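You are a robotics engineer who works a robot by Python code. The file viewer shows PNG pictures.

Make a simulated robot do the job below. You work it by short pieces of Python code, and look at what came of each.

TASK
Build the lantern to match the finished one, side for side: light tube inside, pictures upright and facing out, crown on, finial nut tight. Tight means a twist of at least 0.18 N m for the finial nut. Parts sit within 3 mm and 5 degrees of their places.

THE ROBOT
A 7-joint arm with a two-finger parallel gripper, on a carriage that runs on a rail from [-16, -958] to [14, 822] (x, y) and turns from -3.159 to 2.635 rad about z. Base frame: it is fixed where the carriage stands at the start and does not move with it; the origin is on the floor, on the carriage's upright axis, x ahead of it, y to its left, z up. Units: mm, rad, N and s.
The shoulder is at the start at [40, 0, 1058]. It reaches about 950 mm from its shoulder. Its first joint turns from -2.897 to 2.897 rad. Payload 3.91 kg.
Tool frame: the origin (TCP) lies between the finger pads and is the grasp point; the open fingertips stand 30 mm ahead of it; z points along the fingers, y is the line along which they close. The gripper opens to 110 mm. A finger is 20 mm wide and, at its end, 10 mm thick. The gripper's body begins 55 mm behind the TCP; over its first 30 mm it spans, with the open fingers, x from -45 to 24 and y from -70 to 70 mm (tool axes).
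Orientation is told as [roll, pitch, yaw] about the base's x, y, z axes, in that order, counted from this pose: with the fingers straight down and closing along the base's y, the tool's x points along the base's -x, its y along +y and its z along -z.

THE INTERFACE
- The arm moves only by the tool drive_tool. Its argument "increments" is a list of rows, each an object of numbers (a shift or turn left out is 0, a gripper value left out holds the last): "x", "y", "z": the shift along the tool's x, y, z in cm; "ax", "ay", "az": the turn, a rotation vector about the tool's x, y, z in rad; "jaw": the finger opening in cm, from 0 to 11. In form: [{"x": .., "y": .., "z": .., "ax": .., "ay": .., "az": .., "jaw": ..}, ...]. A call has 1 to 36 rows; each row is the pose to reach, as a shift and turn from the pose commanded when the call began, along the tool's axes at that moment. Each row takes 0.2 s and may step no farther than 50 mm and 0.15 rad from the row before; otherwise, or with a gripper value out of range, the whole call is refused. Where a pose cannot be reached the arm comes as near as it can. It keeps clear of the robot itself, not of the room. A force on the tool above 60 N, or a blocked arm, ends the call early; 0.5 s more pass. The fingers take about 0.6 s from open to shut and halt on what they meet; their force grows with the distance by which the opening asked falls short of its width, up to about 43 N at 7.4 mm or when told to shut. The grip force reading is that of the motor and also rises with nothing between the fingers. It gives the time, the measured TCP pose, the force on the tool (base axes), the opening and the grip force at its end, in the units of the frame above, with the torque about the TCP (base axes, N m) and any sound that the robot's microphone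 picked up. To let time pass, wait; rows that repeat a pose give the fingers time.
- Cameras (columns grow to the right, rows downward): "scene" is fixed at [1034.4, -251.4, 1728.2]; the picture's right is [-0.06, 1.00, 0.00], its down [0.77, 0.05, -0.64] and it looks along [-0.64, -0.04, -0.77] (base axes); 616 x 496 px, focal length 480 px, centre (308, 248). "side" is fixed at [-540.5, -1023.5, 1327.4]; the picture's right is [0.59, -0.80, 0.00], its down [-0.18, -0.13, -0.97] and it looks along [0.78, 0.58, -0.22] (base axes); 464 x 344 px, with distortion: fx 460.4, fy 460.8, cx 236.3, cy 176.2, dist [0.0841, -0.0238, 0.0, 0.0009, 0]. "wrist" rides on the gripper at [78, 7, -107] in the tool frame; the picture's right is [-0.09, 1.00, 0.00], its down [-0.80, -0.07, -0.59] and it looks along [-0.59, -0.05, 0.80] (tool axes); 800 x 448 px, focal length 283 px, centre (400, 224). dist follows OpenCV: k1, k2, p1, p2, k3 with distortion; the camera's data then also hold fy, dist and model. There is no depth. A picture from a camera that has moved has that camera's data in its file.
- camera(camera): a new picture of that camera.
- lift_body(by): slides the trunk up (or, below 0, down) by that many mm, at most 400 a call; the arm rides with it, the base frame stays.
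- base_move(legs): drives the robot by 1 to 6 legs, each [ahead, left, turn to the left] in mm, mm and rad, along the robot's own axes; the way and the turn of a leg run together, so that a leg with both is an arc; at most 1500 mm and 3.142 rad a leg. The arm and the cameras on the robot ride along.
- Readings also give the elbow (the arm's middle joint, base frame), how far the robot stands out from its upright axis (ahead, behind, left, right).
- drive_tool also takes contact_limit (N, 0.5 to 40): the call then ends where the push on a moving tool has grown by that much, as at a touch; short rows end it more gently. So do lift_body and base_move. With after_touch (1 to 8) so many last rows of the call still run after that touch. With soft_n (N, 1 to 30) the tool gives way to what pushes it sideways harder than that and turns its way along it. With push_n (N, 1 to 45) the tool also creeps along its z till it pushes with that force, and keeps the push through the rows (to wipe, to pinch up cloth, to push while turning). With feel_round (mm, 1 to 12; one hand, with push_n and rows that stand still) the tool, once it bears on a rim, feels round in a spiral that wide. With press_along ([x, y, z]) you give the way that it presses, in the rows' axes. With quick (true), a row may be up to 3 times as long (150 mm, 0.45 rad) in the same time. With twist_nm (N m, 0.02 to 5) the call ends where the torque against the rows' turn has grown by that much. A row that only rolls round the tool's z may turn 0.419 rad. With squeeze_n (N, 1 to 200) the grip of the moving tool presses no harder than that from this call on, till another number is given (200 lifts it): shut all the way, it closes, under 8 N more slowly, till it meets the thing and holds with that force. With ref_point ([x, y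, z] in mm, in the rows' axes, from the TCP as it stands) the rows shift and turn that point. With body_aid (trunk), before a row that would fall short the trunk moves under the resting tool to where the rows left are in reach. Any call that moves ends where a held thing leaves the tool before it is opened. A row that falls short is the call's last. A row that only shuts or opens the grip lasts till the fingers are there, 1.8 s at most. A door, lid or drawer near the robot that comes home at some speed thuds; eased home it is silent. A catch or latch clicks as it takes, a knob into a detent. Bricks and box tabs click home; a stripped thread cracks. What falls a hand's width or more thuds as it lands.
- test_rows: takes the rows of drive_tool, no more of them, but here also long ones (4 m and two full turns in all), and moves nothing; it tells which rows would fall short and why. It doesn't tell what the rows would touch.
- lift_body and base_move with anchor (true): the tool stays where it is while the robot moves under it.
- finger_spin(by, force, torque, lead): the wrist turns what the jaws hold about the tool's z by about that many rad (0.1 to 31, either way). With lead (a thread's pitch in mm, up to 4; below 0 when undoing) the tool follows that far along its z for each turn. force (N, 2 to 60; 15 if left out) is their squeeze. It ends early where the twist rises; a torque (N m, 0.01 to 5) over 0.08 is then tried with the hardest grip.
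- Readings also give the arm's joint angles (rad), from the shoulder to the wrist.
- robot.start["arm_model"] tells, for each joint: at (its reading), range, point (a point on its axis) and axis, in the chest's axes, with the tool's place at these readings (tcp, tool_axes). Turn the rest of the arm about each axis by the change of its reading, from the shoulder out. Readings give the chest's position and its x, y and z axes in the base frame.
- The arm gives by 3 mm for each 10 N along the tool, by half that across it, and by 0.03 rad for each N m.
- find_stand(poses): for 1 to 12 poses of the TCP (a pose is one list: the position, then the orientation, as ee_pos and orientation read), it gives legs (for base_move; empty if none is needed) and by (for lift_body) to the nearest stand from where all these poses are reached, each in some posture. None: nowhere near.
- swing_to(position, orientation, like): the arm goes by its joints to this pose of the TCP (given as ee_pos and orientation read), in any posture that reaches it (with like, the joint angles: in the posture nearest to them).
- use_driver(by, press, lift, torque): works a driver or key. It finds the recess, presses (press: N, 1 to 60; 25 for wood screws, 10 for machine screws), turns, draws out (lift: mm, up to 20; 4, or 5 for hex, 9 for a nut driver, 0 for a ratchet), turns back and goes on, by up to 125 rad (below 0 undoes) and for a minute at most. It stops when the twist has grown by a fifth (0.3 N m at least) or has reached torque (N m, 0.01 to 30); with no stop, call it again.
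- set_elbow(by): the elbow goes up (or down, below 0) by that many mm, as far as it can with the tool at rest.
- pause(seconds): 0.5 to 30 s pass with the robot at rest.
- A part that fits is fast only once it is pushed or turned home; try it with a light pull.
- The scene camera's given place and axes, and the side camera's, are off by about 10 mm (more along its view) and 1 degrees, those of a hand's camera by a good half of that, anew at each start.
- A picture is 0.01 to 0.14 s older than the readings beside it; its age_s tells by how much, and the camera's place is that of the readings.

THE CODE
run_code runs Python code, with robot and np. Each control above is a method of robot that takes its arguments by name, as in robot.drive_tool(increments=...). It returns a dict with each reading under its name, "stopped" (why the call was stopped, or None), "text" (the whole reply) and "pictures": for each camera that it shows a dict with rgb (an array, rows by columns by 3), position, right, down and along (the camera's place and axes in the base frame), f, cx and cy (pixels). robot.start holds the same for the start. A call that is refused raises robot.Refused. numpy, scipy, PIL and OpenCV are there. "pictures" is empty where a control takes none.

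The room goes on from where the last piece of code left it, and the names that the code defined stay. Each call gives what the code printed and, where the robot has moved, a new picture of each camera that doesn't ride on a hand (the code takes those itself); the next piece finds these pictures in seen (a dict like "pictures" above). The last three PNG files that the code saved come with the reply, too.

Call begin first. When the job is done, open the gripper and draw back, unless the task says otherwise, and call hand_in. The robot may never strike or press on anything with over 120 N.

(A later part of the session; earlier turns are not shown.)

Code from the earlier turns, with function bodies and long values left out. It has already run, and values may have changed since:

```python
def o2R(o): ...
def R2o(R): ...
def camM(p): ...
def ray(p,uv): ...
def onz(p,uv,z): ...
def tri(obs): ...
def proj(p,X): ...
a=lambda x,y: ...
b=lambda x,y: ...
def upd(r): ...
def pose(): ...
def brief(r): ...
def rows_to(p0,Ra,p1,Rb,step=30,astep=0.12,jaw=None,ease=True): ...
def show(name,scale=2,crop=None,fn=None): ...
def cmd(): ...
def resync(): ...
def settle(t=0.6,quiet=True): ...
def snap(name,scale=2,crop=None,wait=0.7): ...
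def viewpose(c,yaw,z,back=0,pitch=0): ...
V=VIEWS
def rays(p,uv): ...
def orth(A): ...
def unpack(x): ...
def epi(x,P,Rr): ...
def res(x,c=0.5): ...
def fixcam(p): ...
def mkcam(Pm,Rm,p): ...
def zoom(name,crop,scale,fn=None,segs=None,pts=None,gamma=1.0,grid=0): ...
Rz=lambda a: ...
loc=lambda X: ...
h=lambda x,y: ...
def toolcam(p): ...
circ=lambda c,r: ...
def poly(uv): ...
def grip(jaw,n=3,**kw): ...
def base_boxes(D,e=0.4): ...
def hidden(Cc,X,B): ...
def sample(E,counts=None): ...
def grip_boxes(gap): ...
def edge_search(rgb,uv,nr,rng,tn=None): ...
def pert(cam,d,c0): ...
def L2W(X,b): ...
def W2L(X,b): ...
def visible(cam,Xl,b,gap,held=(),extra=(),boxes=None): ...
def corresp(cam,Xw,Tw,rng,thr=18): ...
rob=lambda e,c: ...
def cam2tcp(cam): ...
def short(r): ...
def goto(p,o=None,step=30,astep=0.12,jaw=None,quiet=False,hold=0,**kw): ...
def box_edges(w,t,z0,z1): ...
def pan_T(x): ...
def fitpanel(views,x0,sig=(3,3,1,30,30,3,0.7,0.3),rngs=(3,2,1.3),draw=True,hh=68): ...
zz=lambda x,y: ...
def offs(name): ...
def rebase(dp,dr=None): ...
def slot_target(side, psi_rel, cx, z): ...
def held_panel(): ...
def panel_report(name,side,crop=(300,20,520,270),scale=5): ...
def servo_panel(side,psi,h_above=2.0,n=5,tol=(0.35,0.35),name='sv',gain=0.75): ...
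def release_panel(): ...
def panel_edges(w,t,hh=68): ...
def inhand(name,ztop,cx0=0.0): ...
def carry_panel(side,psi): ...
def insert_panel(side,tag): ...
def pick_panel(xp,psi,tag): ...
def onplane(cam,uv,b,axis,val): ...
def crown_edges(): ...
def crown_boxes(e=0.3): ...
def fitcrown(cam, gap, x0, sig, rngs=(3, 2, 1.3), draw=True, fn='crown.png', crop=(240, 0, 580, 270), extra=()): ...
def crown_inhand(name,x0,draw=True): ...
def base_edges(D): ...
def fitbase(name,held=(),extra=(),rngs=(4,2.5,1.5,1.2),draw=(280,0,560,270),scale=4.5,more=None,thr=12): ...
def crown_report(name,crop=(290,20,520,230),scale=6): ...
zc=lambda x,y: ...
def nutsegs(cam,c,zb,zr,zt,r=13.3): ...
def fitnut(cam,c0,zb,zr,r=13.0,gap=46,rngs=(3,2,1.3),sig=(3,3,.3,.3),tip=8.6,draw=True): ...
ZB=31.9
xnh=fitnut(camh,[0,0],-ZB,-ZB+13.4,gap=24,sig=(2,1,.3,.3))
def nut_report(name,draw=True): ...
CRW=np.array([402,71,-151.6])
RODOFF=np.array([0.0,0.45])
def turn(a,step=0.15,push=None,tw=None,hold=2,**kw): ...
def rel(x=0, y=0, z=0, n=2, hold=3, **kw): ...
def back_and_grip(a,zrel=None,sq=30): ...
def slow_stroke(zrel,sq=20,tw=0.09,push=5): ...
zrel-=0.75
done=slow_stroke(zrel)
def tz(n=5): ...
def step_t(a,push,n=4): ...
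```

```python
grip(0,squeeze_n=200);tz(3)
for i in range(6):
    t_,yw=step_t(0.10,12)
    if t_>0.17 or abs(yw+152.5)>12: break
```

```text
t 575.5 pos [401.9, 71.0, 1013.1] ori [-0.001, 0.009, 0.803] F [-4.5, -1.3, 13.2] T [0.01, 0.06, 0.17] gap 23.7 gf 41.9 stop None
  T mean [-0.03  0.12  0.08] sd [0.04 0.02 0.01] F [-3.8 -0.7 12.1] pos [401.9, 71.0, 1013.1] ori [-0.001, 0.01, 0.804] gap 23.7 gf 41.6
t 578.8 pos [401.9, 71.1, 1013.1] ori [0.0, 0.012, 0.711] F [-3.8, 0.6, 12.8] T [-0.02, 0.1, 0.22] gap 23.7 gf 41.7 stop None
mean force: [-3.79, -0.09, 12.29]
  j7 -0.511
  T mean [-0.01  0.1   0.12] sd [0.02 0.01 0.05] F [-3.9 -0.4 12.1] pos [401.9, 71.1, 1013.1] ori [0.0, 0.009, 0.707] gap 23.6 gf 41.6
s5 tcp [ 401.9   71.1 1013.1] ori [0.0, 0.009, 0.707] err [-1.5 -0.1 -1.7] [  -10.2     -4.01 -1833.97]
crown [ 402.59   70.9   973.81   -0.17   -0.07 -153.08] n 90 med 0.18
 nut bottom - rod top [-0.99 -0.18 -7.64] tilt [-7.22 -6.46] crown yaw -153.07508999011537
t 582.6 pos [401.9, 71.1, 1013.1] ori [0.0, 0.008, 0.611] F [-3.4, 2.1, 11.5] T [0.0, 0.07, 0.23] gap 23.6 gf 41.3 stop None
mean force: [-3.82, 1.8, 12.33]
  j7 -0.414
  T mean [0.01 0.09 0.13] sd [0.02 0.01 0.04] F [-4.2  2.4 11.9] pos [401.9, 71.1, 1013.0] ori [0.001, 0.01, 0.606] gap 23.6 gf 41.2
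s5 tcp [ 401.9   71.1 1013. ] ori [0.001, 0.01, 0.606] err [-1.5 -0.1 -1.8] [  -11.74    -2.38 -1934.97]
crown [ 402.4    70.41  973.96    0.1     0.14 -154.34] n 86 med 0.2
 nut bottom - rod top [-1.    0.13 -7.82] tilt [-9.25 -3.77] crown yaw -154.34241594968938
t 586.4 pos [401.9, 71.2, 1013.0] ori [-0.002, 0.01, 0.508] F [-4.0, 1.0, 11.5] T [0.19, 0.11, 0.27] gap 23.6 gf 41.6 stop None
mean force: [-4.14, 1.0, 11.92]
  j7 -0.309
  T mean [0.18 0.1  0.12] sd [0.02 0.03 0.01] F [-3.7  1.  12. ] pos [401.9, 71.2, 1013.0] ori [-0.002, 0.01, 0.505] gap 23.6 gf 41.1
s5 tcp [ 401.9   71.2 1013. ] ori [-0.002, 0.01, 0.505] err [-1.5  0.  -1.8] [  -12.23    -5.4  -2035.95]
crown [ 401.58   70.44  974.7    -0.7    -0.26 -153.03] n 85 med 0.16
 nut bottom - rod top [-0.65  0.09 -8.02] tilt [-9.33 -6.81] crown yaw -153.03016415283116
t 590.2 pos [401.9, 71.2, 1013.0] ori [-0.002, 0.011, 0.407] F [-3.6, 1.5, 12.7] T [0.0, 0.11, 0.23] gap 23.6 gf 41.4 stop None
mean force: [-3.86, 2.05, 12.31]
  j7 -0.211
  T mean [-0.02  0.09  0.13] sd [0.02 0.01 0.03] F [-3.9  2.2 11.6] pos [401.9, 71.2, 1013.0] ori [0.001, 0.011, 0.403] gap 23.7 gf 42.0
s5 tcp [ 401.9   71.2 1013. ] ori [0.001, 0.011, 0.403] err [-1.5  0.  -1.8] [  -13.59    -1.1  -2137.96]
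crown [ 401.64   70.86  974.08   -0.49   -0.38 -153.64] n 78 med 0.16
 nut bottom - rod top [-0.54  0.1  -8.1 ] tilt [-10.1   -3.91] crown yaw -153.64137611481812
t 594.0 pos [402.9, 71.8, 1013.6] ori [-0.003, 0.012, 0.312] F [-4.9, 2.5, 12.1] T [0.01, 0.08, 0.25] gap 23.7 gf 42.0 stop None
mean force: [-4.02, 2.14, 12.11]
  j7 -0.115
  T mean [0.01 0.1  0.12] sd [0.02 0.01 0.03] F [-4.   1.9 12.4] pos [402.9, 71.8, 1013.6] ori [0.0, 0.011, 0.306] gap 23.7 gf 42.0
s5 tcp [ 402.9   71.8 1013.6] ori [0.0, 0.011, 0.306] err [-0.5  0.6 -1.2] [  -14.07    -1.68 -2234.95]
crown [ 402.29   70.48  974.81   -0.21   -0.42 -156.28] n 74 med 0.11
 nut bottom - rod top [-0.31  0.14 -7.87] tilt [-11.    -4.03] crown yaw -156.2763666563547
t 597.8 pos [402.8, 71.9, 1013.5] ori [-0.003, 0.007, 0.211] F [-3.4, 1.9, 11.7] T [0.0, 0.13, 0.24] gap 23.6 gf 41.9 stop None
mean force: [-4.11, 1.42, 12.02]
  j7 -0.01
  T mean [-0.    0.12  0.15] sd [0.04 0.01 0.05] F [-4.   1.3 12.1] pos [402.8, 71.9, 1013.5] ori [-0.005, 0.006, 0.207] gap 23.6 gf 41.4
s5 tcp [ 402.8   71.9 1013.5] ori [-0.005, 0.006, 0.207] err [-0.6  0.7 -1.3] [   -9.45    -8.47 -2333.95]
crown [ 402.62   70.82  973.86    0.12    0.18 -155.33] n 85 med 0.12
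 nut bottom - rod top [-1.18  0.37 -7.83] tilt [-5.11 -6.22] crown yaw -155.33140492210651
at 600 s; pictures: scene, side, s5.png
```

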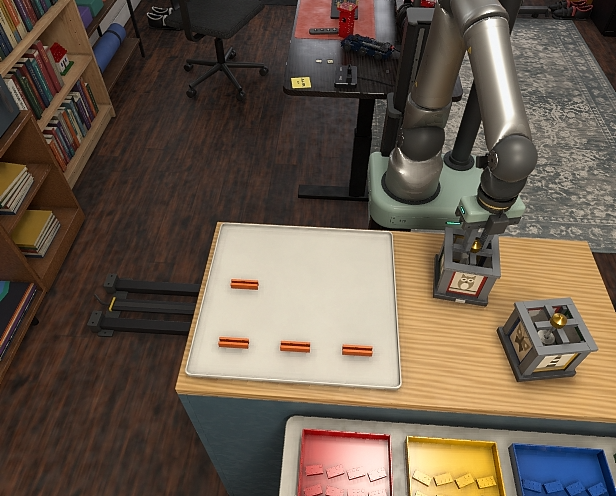

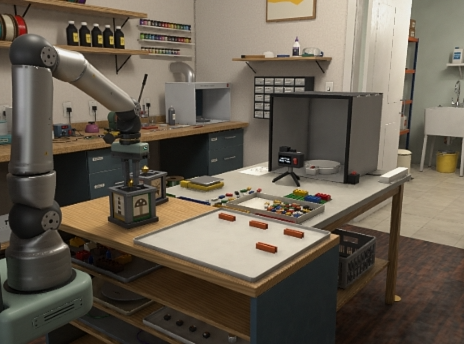

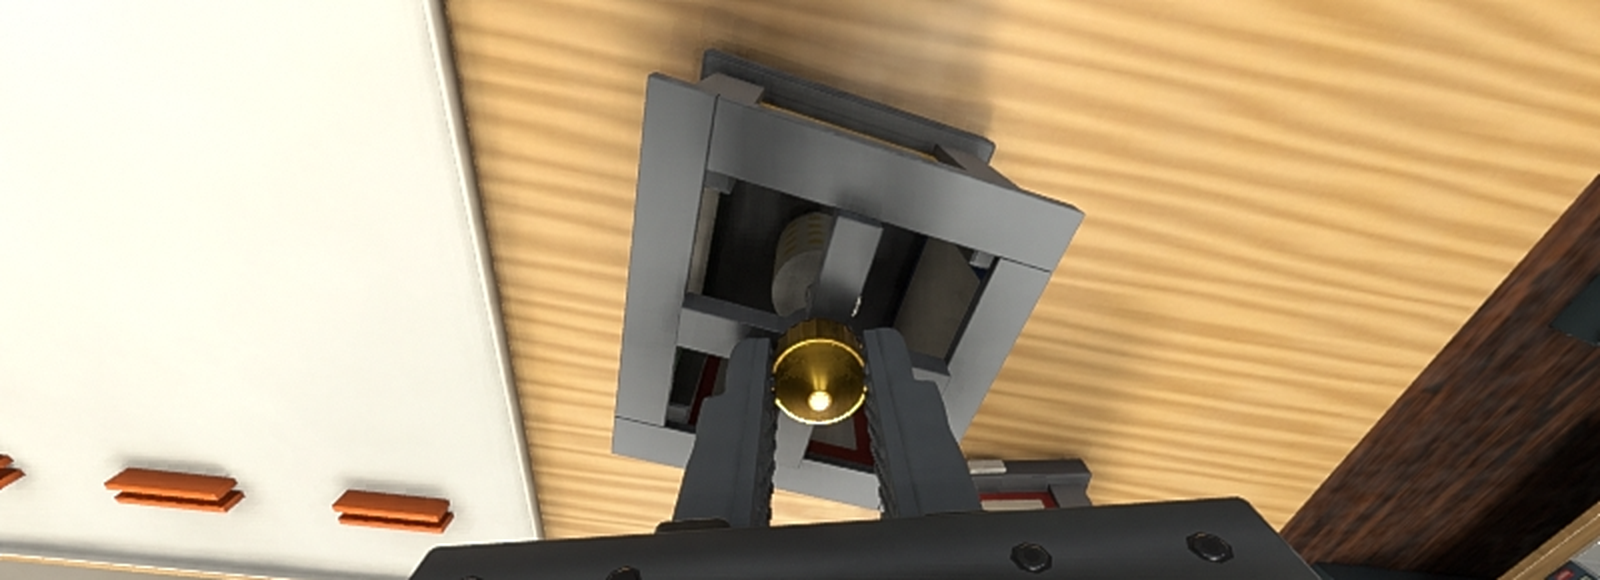

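```python
from PIL import Image
import cv2
def nutcrop(name):
    im=V[name]['rgb'] if 'rgb' in V[name] else None
    c=im[152:218,378:442]
    return cv2.resize(c,None,fx=7,fy=7,interpolation=cv2.INTER_CUBIC)
print(V['s5'].keys())
cs=[nutcrop('s5')];log=[]
for i in range(3):
    t_,yw=step_t(0.06,12,n=2);cs.append(nutcrop('s5'))
    if abs(yw+152.5)>15: break
M=np.hstack(cs).astype(float);M=np.clip((M/255)**0.6*255,0,255).astype(np.uint8)
Image.fromarray(M).save('facets.png')
```

```text
dict_keys(['position', 'right', 'down', 'along', 'f', 'cx', 'cy', 'age_s', 'rgb', 'tcp', 'gap'])
t 601.2 pos [402.9, 71.9, 1013.5] ori [-0.002, 0.007, 0.155] F [-3.8, 2.0, 12.6] T [-0.02, 0.11, 0.33] gap 23.6 gf 41.6 stop None
mean force: [-3.86, 1.28, 12.02]
  j7 0.044
  T mean [0.01 0.12 0.17] sd [0.01 0.03 0.02] F [-4.8  1.5 12.2] pos [402.9, 71.9, 1013.5] ori [-0.003, 0.007, 0.15] gap 23.7 gf 41.5
s5 tcp [ 402.9   71.9 1013.5] ori [-0.003, 0.007, 0.15] err [-0.5  0.7 -1.3] [  -10.49    -5.51 -2390.96]
crown [ 402.56   71.39  973.84    0.14    0.05 -156.39] n 86 med 0.13
 nut bottom - rod top [-1.16  0.36 -7.87] tilt [-6.09 -4.19] crown yaw -156.393727228479
t 603.6 pos [402.9, 71.9, 1013.5] ori [-0.005, 0.008, 0.094] F [-4.2, 1.8, 12.7] T [-0.02, 0.12, 0.29] gap 23.7 gf 42.1 stop None
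mean force: [-3.96, 1.38, 12.61]
  j7 0.103
  T mean [-0.01  0.1   0.2 ] sd [0.01 0.01 0.01] F [-3.9  0.8 11.8] pos [402.9, 71.9, 1013.5] ori [-0.004, 0.007, 0.088] gap 23.7 gf 41.7
s5 tcp [ 402.9   71.9 1013.5] ori [-0.004, 0.007, 0.088] err [-0.5  0.7 -1.3] [  -11.13    -6.51 -2452.95]
crown [ 402.79   70.93  973.88    0.09    0.11 -157.26] n 87 med 0.12
 nut bottom - rod top [-1.16  0.4  -7.83] tilt [-6.8  -4.46] crown yaw -157.26053337427203
t 606.0 pos [402.9, 72.0, 1013.4] ori [-0.006, 0.007, 0.032] F [-3.7, 0.5, 11.5] T [-0.05, 0.09, 0.38] gap 23.6 gf 42.0 stop None
mean force: [-3.93, 0.63, 12.12]
  j7 0.168
  T mean [0.01 0.12 0.17] sd [0.03 0.01 0.01] F [-3.6  1.7 12.6] pos [402.9, 72.0, 1013.4] ori [-0.007, 0.007, 0.028] gap 23.6 gf 41.3
s5 tcp [ 402.9   72.  1013.4] ori [-0.007, 0.007, 0.028] err [-0.5  0.8 -1.4] [  -12.6    -10.06 -2512.93]
crown [ 402.06   71.1   973.9    -0.09   -0.24 -155.84] n 71 med 0.08
 nut bottom - rod top [ 0.03  0.21 -7.95] tilt [-7.23 -8.01] crown yaw -155.84263170552816
at 607 s; pictures: scene, side, s5.png, facets.png
```

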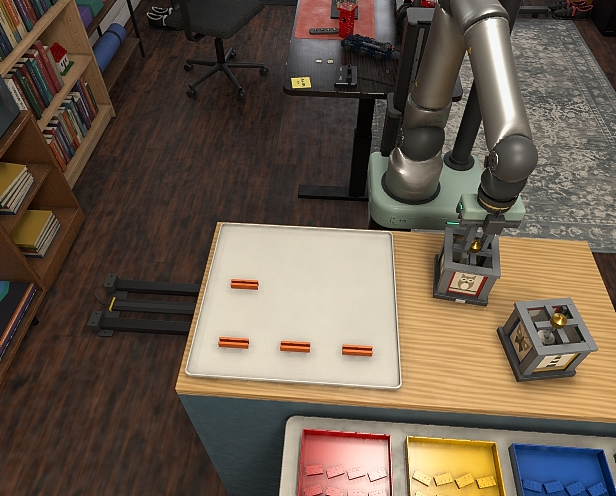

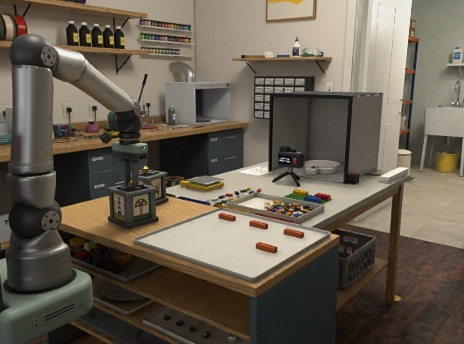

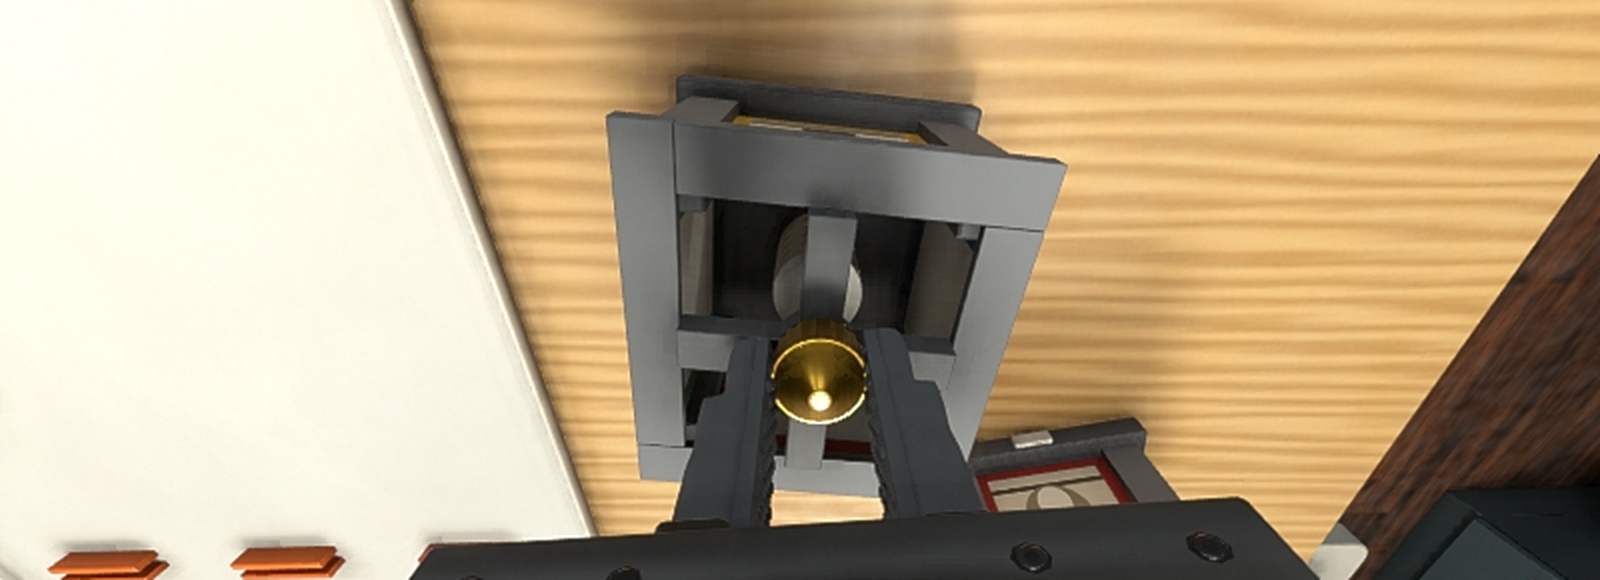

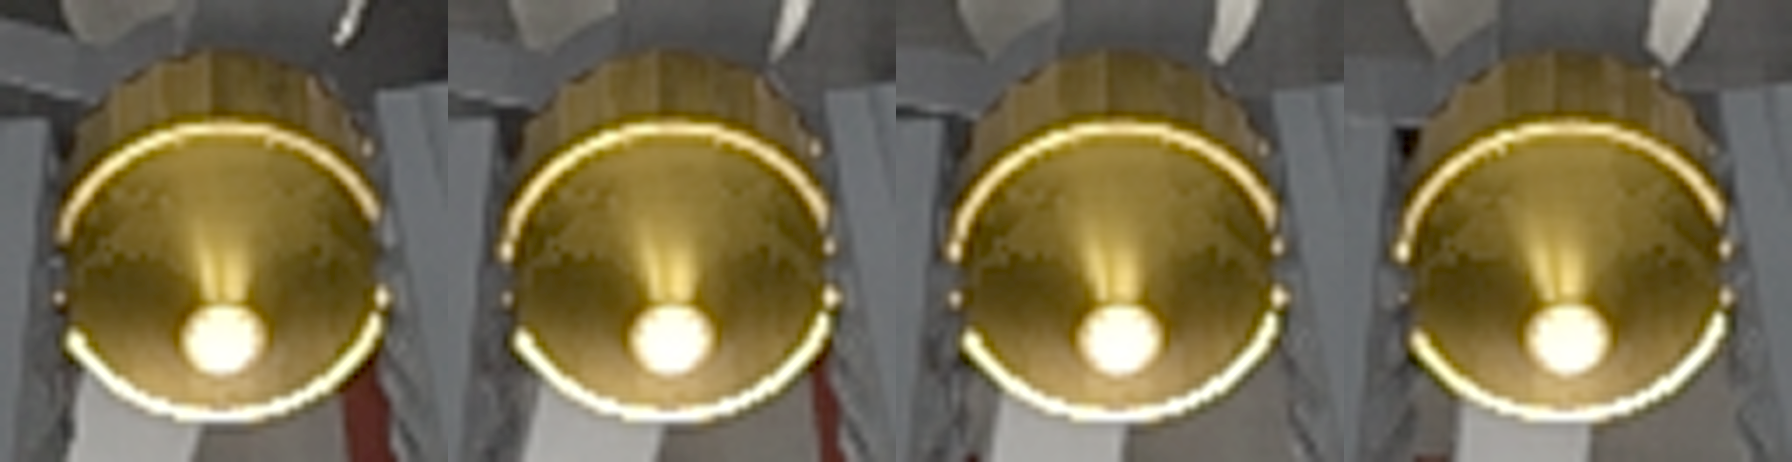

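```python
for i in range(8):
    r=settle(0.5);print(r['t'],r['wrist_torque'],r['orientation'][2],r['joint angles'][6])
print('very slow turn')
for k in range(5):
    rows=[{'az':0.002*(i+1)} for i in range(6)]
    r=upd(robot.drive_tool(increments=rows));print(r['t'],r['wrist_torque'],r['force'],r['orientation'][2],r['joint angles'][6],r['stopped'])
for i in range(6):
    r=settle(0.5);print(r['t'],r['wrist_torque'],r['orientation'][2],r['joint angles'][6])
snap('s5',wait=0);e,x_=nut_report('s5',False)
```

```text
607.5 [0.02, 0.13, 0.14] 0.028 0.173
608.1 [0.04, 0.1, 0.16] 0.028 0.175
608.6 [0.01, 0.08, 0.11] 0.026 0.175
609.1 [0.02, 0.11, 0.12] 0.026 0.175
609.6 [0.06, 0.17, 0.15] 0.026 0.175
610.1 [0.06, 0.13, 0.13] 0.026 0.173
610.6 [0.03, 0.1, 0.09] 0.026 0.175
611.1 [0.02, 0.11, 0.07] 0.026 0.175
very slow turn
612.5 [-0.01, 0.11, 0.35] [-4.9, 2.2, 11.6] 0.02 0.18 None
613.8 [-0.01, 0.14, 0.3] [-1.5, 0.6, 11.2] 0.009 0.192 None
615.1 [-0.01, 0.04, 0.22] [-4.0, 1.6, 12.0] -0.004 0.202 None
616.4 [0.0, 0.12, 0.22] [-1.5, 2.0, 12.0] -0.013 0.213 None
617.8 [0.0, 0.07, 0.3] [-3.9, -0.9, 8.8] -0.028 0.227 None
618.3 [0.0, 0.07, 0.22] -0.031 0.23
618.8 [0.0, 0.08, 0.13] -0.033 0.232
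619.3 [0.04, 0.07, 0.14] -0.033 0.232
619.9 [0.01, 0.06, 0.13] -0.033 0.234
620.4 [0.04, 0.05, 0.04] -0.033 0.234
620.9 [0.01, 0.05, 0.12] -0.033 0.234
s5 tcp [ 402.9   72.  1013.4] ori [-0.004, 0.005, -0.033] err [-0.5  0.8 -1.4] [   -9.29    -6.83 -2573.96]
crown [ 402.76   70.88  974.5    -0.07    0.29 -156.99] n 83 med 0.13
 nut bottom - rod top [-1.06  0.46 -7.82] tilt [-4.88 -4.61] crown yaw -156.98562366173417
at 621 s; pictures: scene, side, s5.png
```

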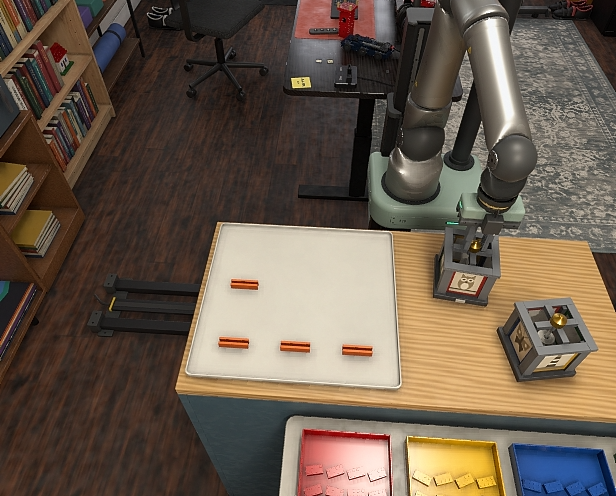

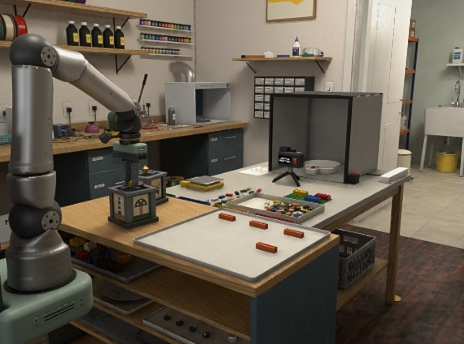

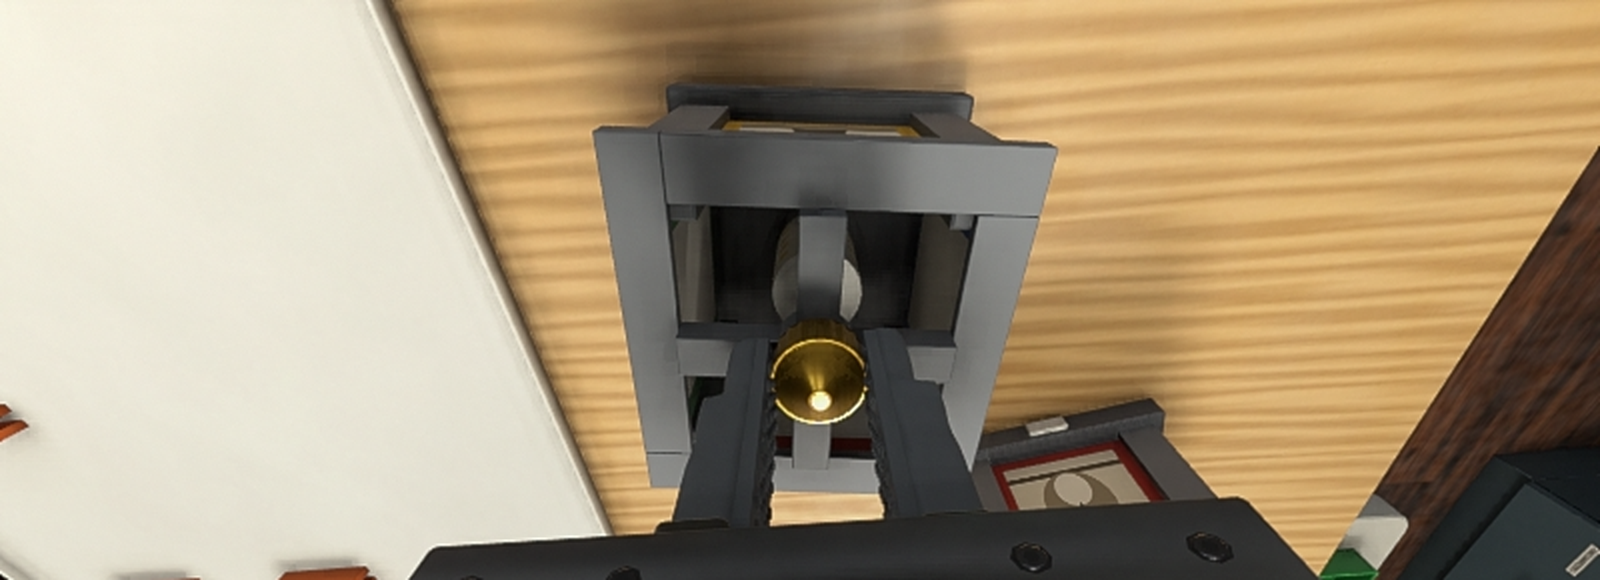

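```python
r=rel(-0.3,0.1,2.0,n=2,hold=2)
f=np.mean([settle(0.5)['force'] for _ in range(2)],0);print(f)
if f[2]>2: r=rel(0,0,min(2.0,0.3*(f[2]-1)),n=2,hold=2)
r=grip(40,n=3);print(r['text'][-300:])
r=resync();brief(r)
r=rel(0,0,25,n=5,hold=1)
r=rel(0,0,35,n=4,hold=2)
resync();snap('f0',wait=0.3)
```

```text
t 621.7 pos [402.9, 72.0, 1013.4] ori [-0.004, 0.005, -0.033] F [-4.0, -1.5, 5.3] T [0.03, 0.07, 0.08] gap 23.7 gf 41.5 stop None
mean force: [-4.08, -0.89, 4.41]
[-3.75 -0.8   4.55]
t 623.6 pos [402.9, 72.0, 1013.4] ori [-0.004, 0.006, -0.033] F [-3.6, 1.6, 1.4] T [0.04, 0.02, 0.1] gap 23.7 gf 41.1 stop None
mean force: [-3.66, 1.27, 2.29]
t 625.0 pos [402.9, 72.1, 1013.5] ori [-0.004, 0.006, -0.033] F [-0.8, 0.7, -0.7] T [-0.01, 0.04, -0.03] gap 39.7 gf 0.1 stop None
.0, 1361.2]
joints allow a turn about the tool's z of: [2.618, -3.142]
trunk travel left (down, up): [-426.0, 164.0]
robot x, y, heading: [-1.5, -1.2, -0.001]
stands out: [452.0, 209.0, 1034.0, 1170.0]
chest position: [0.6, -0.2, 980.4]
chest axes: [[1.0, 0.0, 0.0], [0.0, 1.0, 0.0], [0.0, 0.0, 1.0]]
t 625.5 pos [402.9, 72.1, 1013.4] ori [-0.004, 0.006, -0.033] F [-0.1, 0.2, 0.0] T [-0.02, 0.01, 0.02] gap 39.7 gf 0.1 stop None
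t 627.0 pos [400.7, 69.2, 1036.6] ori [-0.004, 0.006, -0.033] F [-0.5, 0.3, 0.6] T [0.0, -0.02, 0.01] gap 39.7 gf 0.1 stop None

t 628.2 pos [402.1, 69.4, 1073.2] ori [-0.004, 0.006, -0.033] F [-0.4, 0.2, 0.4] T [0.04, -0.04, 0.01] gap 39.7 gf 0.0 stop None
mean force: [-0.1, 0.05, 0.4]
Traceback (most recent call last):
  File "code80", line 8, in <module>
    resync();snap('f0',wait=0.3)
             ~~~~^^^^^^^^^^^^^^^
  File "code6", line 31, in snap
    if wait: settle(wait)
             ~~~~~~^^^^^^
  File "code6", line 7, in settle
    r=upd(robot.pause(seconds=t))
          ~~~~~~~~~~~^^^^^^^^^^^
Refused: 0.3 is not a number from 0.5 to 30
at 629 s; pictures: scene, side
```

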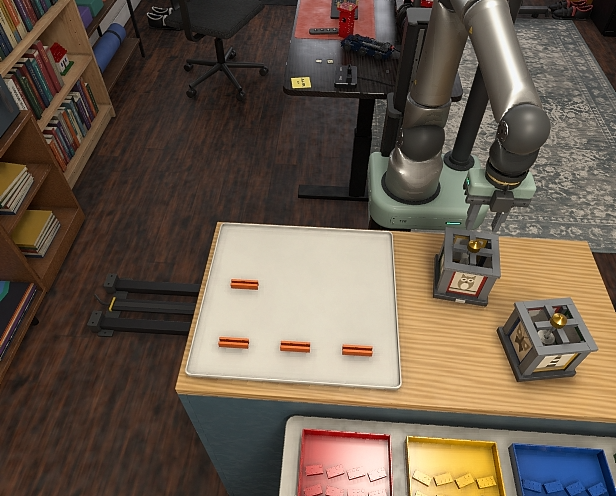

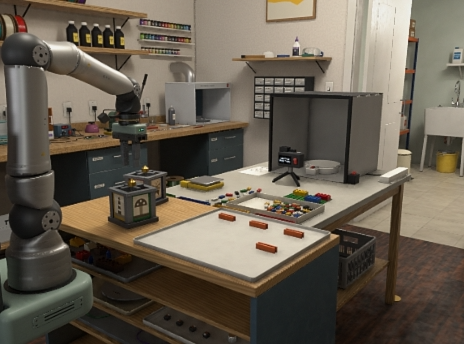

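```python
snap('f0',wait=0.5)
print(CRW,RODOFF,ZB,xnh)
print([k for k in V.keys()])
```

```text
f0 tcp [ 402.1   69.5 1073. ] ori [-0.004, 0.006, -0.033] err [0. 0. 0.] [0. 0. 0.]
[ 402.    71.  -151.6] [0.   0.45] 31.9 [ 0.    0.   -0.04 12.66]
['v1', 'v2', 'v3', 'v4', 'v5', 'v6', 'v7', 'b0', 'b1', 'b2', 'b3', 'b4', 'c0', 'c1', 'c2', 'c3', 'c4', 'c5', 'c6', 'c7', 't0', 't1', 't2', 't3', 't4', 't5', 't6', 't7', 't8', 't9', 't10', 't11', 't12', 'y0', 'y1', 'y2', 'y3', 'y4', 'sv', 'y5', 'y6', 'y7', 'g0', 'g1', 'g2', 'g2_h', 'g5', 'g6', 'g7', 'u0', 'u1', 'u2', 'u2_h', 'u5', 'u6', 'u7', 'r0', 'r1', 'r2', 'r2_h', 'r5', 'r6', 'k0', 'k1', 'f0', 'f1', 'w0', 'w1', 'w2', 'w3', 'w4', 'w5', 'w6', 'w7', 'w8', 'w9', 'w10', 'w11', 'n0', 'n1', 'n2', 'n3', 'n4', 'n5', 'n6', 'n7', 'n8', 'n9', 'n10', 'n11', 'n12', 'n13', 's0', 's1', 's2', 'sb', 's3', 's4', 's5']
at 629 s; pictures: scene, side, f0.png
```

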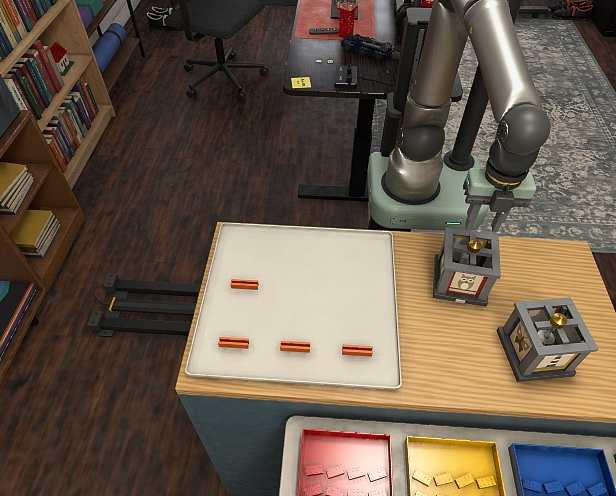

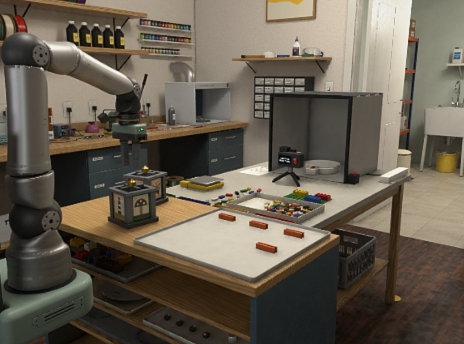

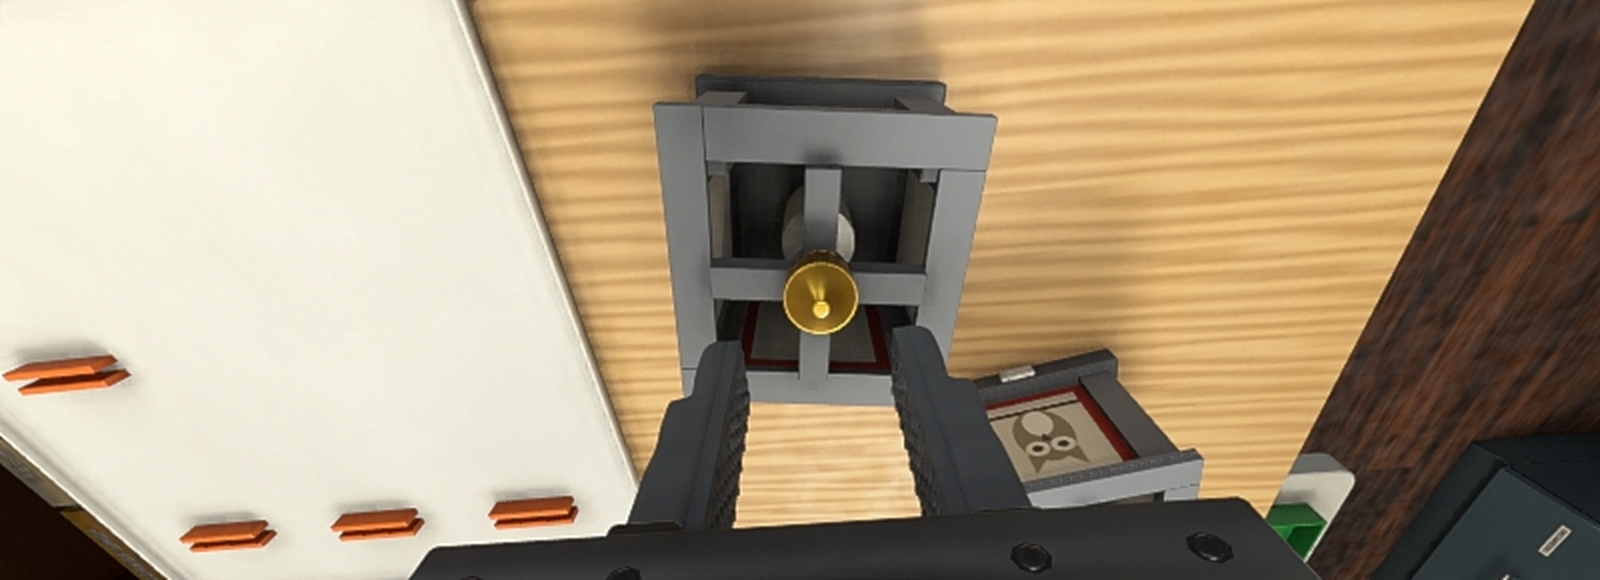

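```python
goto([402+10,71-125,1065],[0,0,0],jaw=100,hold=1);snap('e0')
goto([574+10,196-125,1065],[0,0,0],hold=1);snap('e1')
import os
a_=V['e0']['rgb'];b_=V['e1']['rgb']
def around(name,X,w=60,h=50,s=6):
    cam=fixcam(V[name]);uv=proj(cam,X)[0];cr=(int(uv[0]-w),int(uv[1]-h),int(uv[0]+w),int(uv[1]+h))
    return np.array(Image.fromarray(V[name]['rgb']).crop(cr).resize((2*w*s,2*h*s),Image.BICUBIC)),cr
A,crA=around('e0',[402,71,985]);B,crB=around('e1',[574,196,985])
Image.fromarray(np.hstack([A,B])).save('cmp.png');print(crA,crB)
```

```text
t 631.0 pos [411.9, -53.5, 1064.7] ori [-0.003, 0.006, -0.011] F [-0.2, -0.6, 0.1] T [-0.02, -0.02, 0.01] gap 99.4 gf 0.0 stop None
e0 tcp [ 411.8  -53.2 1064.8] ori [-0.004, 0.004, -0.011] err [-0.2  0.8 -0.2] [ -3.98   4.02 -10.99]
t 634.1 pos [583.8, 71.6, 1064.3] ori [-0.004, 0.006, -0.011] F [0.3, 0.7, 0.3] T [0.03, 0.03, 0.01] gap 99.4 gf 0.2 stop None
e1 tcp [ 583.6   71.4 1064.3] ori [-0.004, 0.004, -0.011] err [-0.4  0.4 -0.7] [ -3.98   4.02 -10.99]
(534, 66, 654, 166) (535, 65, 655, 165)
at 635 s; pictures: scene, side, e0.png, e1.png, cmp.png
```

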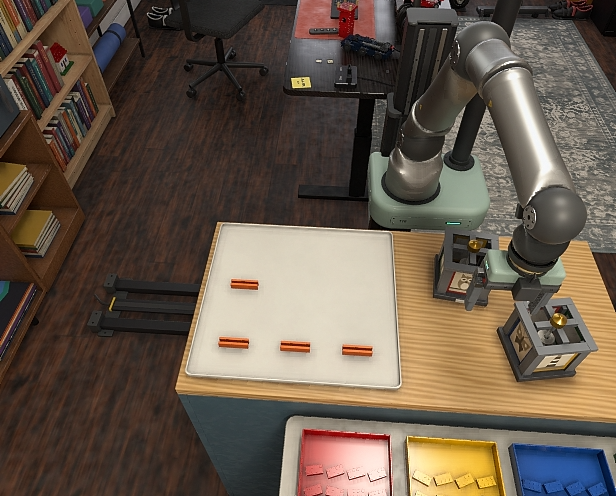

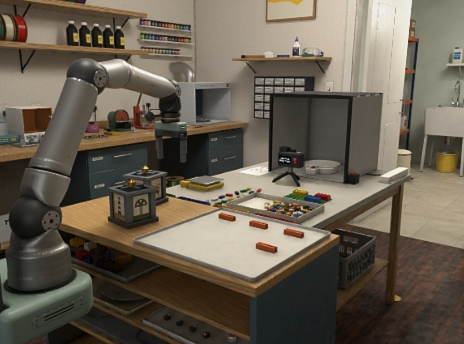

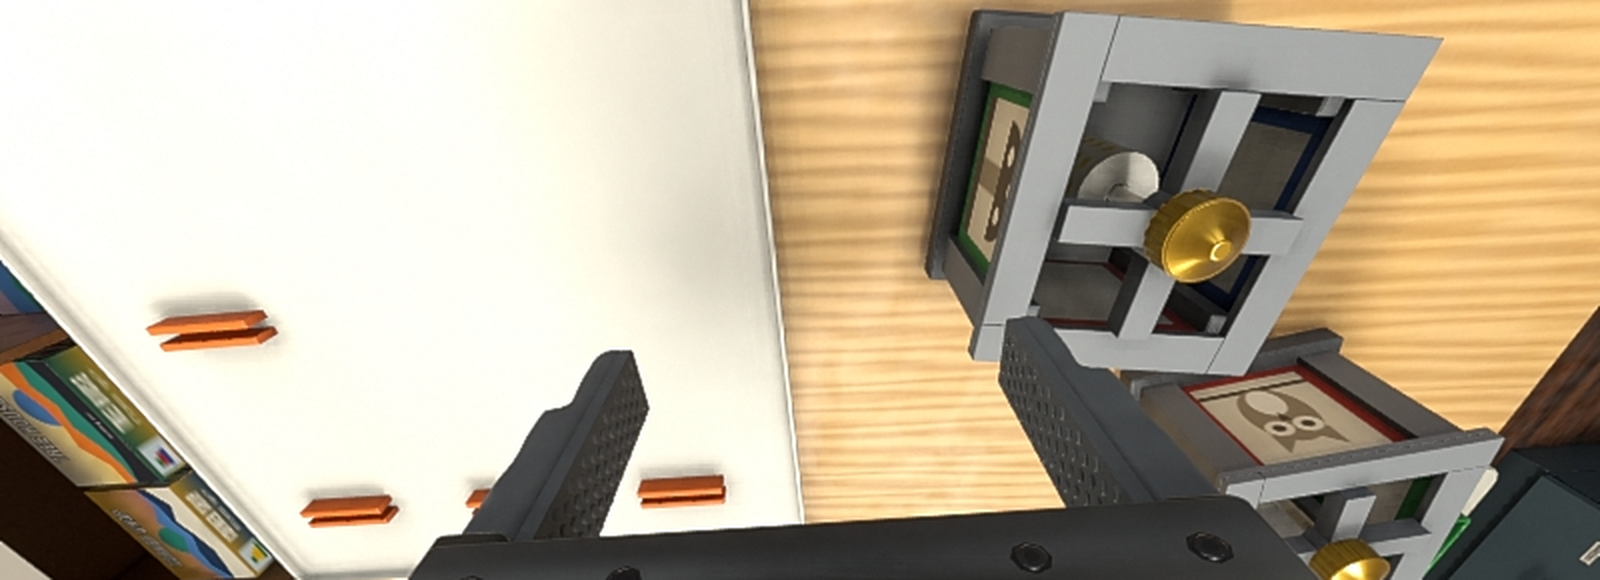

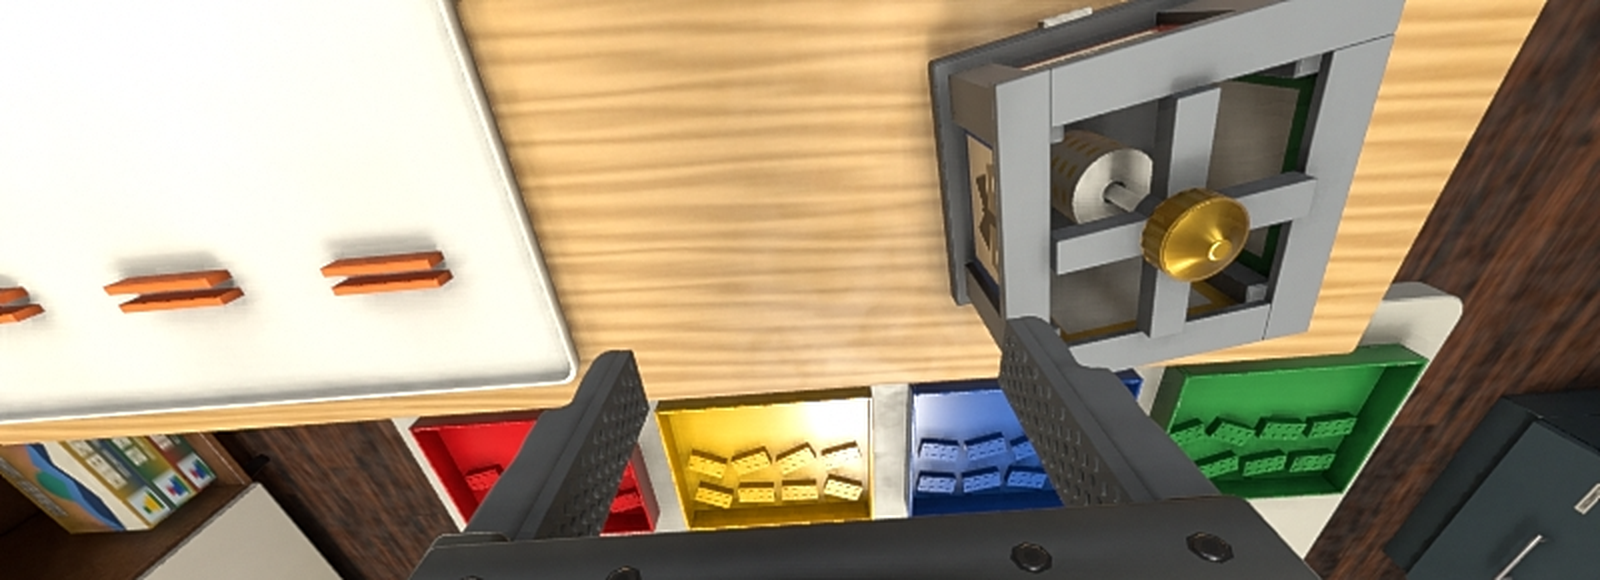

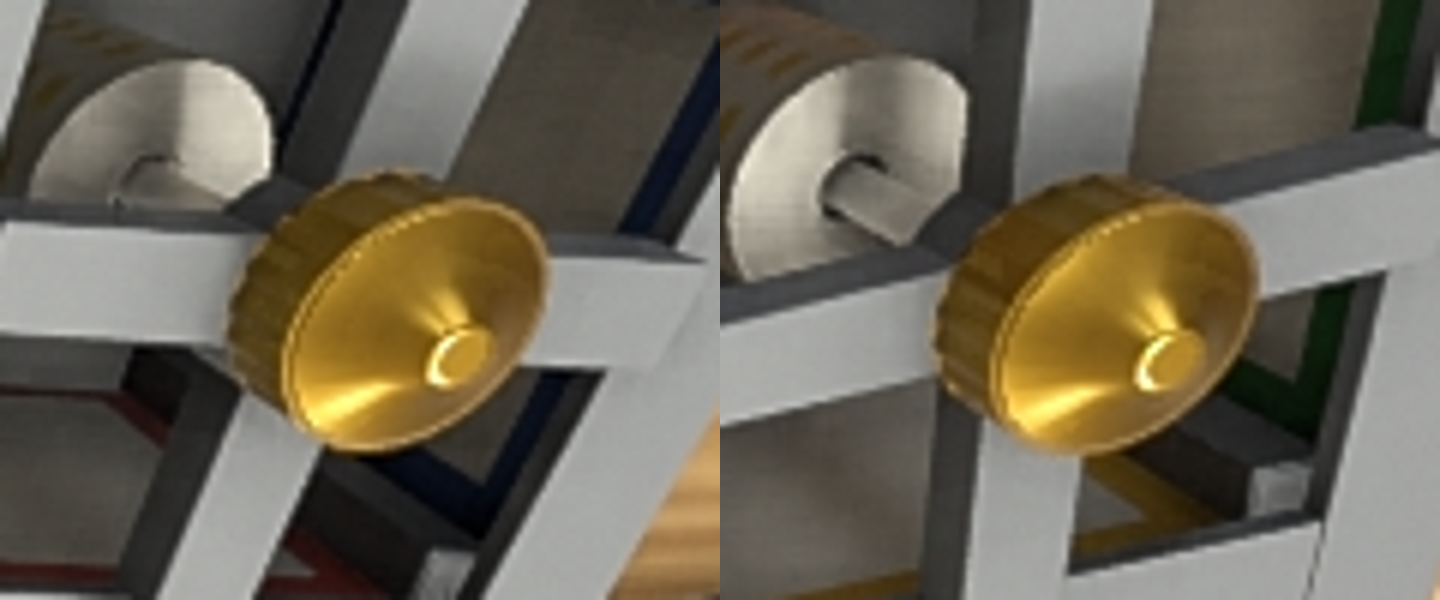

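```python
goto([520,120,1110],[0,0,0]);
goto([370,260,1075],[0,0,0],hold=1);snap('e2')
goto([330,-110,1190],[0,0,0],hold=1);snap('e3')
r=settle(2.0);brief(r)
s=robot.camera(camera='scene')['pictures']['scene']['rgb'];d=robot.camera(camera='side')['pictures']['side']['rgb']
A=np.array(Image.fromarray(s).crop((410,210,616,400)).resize((824,760),Image.BICUBIC))
B=np.array(Image.fromarray(d).crop((90,150,185,245)).resize((760,760),Image.BICUBIC))
Image.fromarray(np.hstack([A,B])).save('final.png')
```

```text
t 636.4 pos [523.1, 120.3, 1106.0] ori [-0.004, 0.004, -0.011] F [-1.2, -0.2, -1.4] T [0.01, 0.02, 0.02] gap 99.4 gf 0.2 stop None
t 638.7 pos [370.6, 261.2, 1072.3] ori [-0.004, 0.004, -0.011] F [0.0, -0.4, -0.1] T [-0.03, 0.02, 0.0] gap 99.4 gf 0.1 stop None
e2 tcp [ 371.   261.1 1072.3] ori [-0.004, 0.004, -0.011] err [ 1.   1.1 -2.7] [ -3.98   4.02 -10.99]
t 642.8 pos [328.3, -108.5, 1188.6] ori [-0.003, 0.004, -0.011] F [0.0, 0.2, -0.5] T [-0.01, 0.0, -0.01] gap 99.4 gf 0.0 stop None
e3 tcp [ 328.4 -108.1 1188.6] ori [-0.004, 0.004, -0.011] err [-1.6  1.9 -1.4] [ -3.98   4.02 -10.99]
t 645.5 pos [328.5, -108.1, 1188.6] ori [-0.004, 0.004, -0.011] F [1.0, 0.4, 0.0] T [0.01, 0.02, 0.01] gap 99.4 gf 0.2 stop None
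at 646 s; pictures: scene, side, e2.png, e3.png, final.png
```

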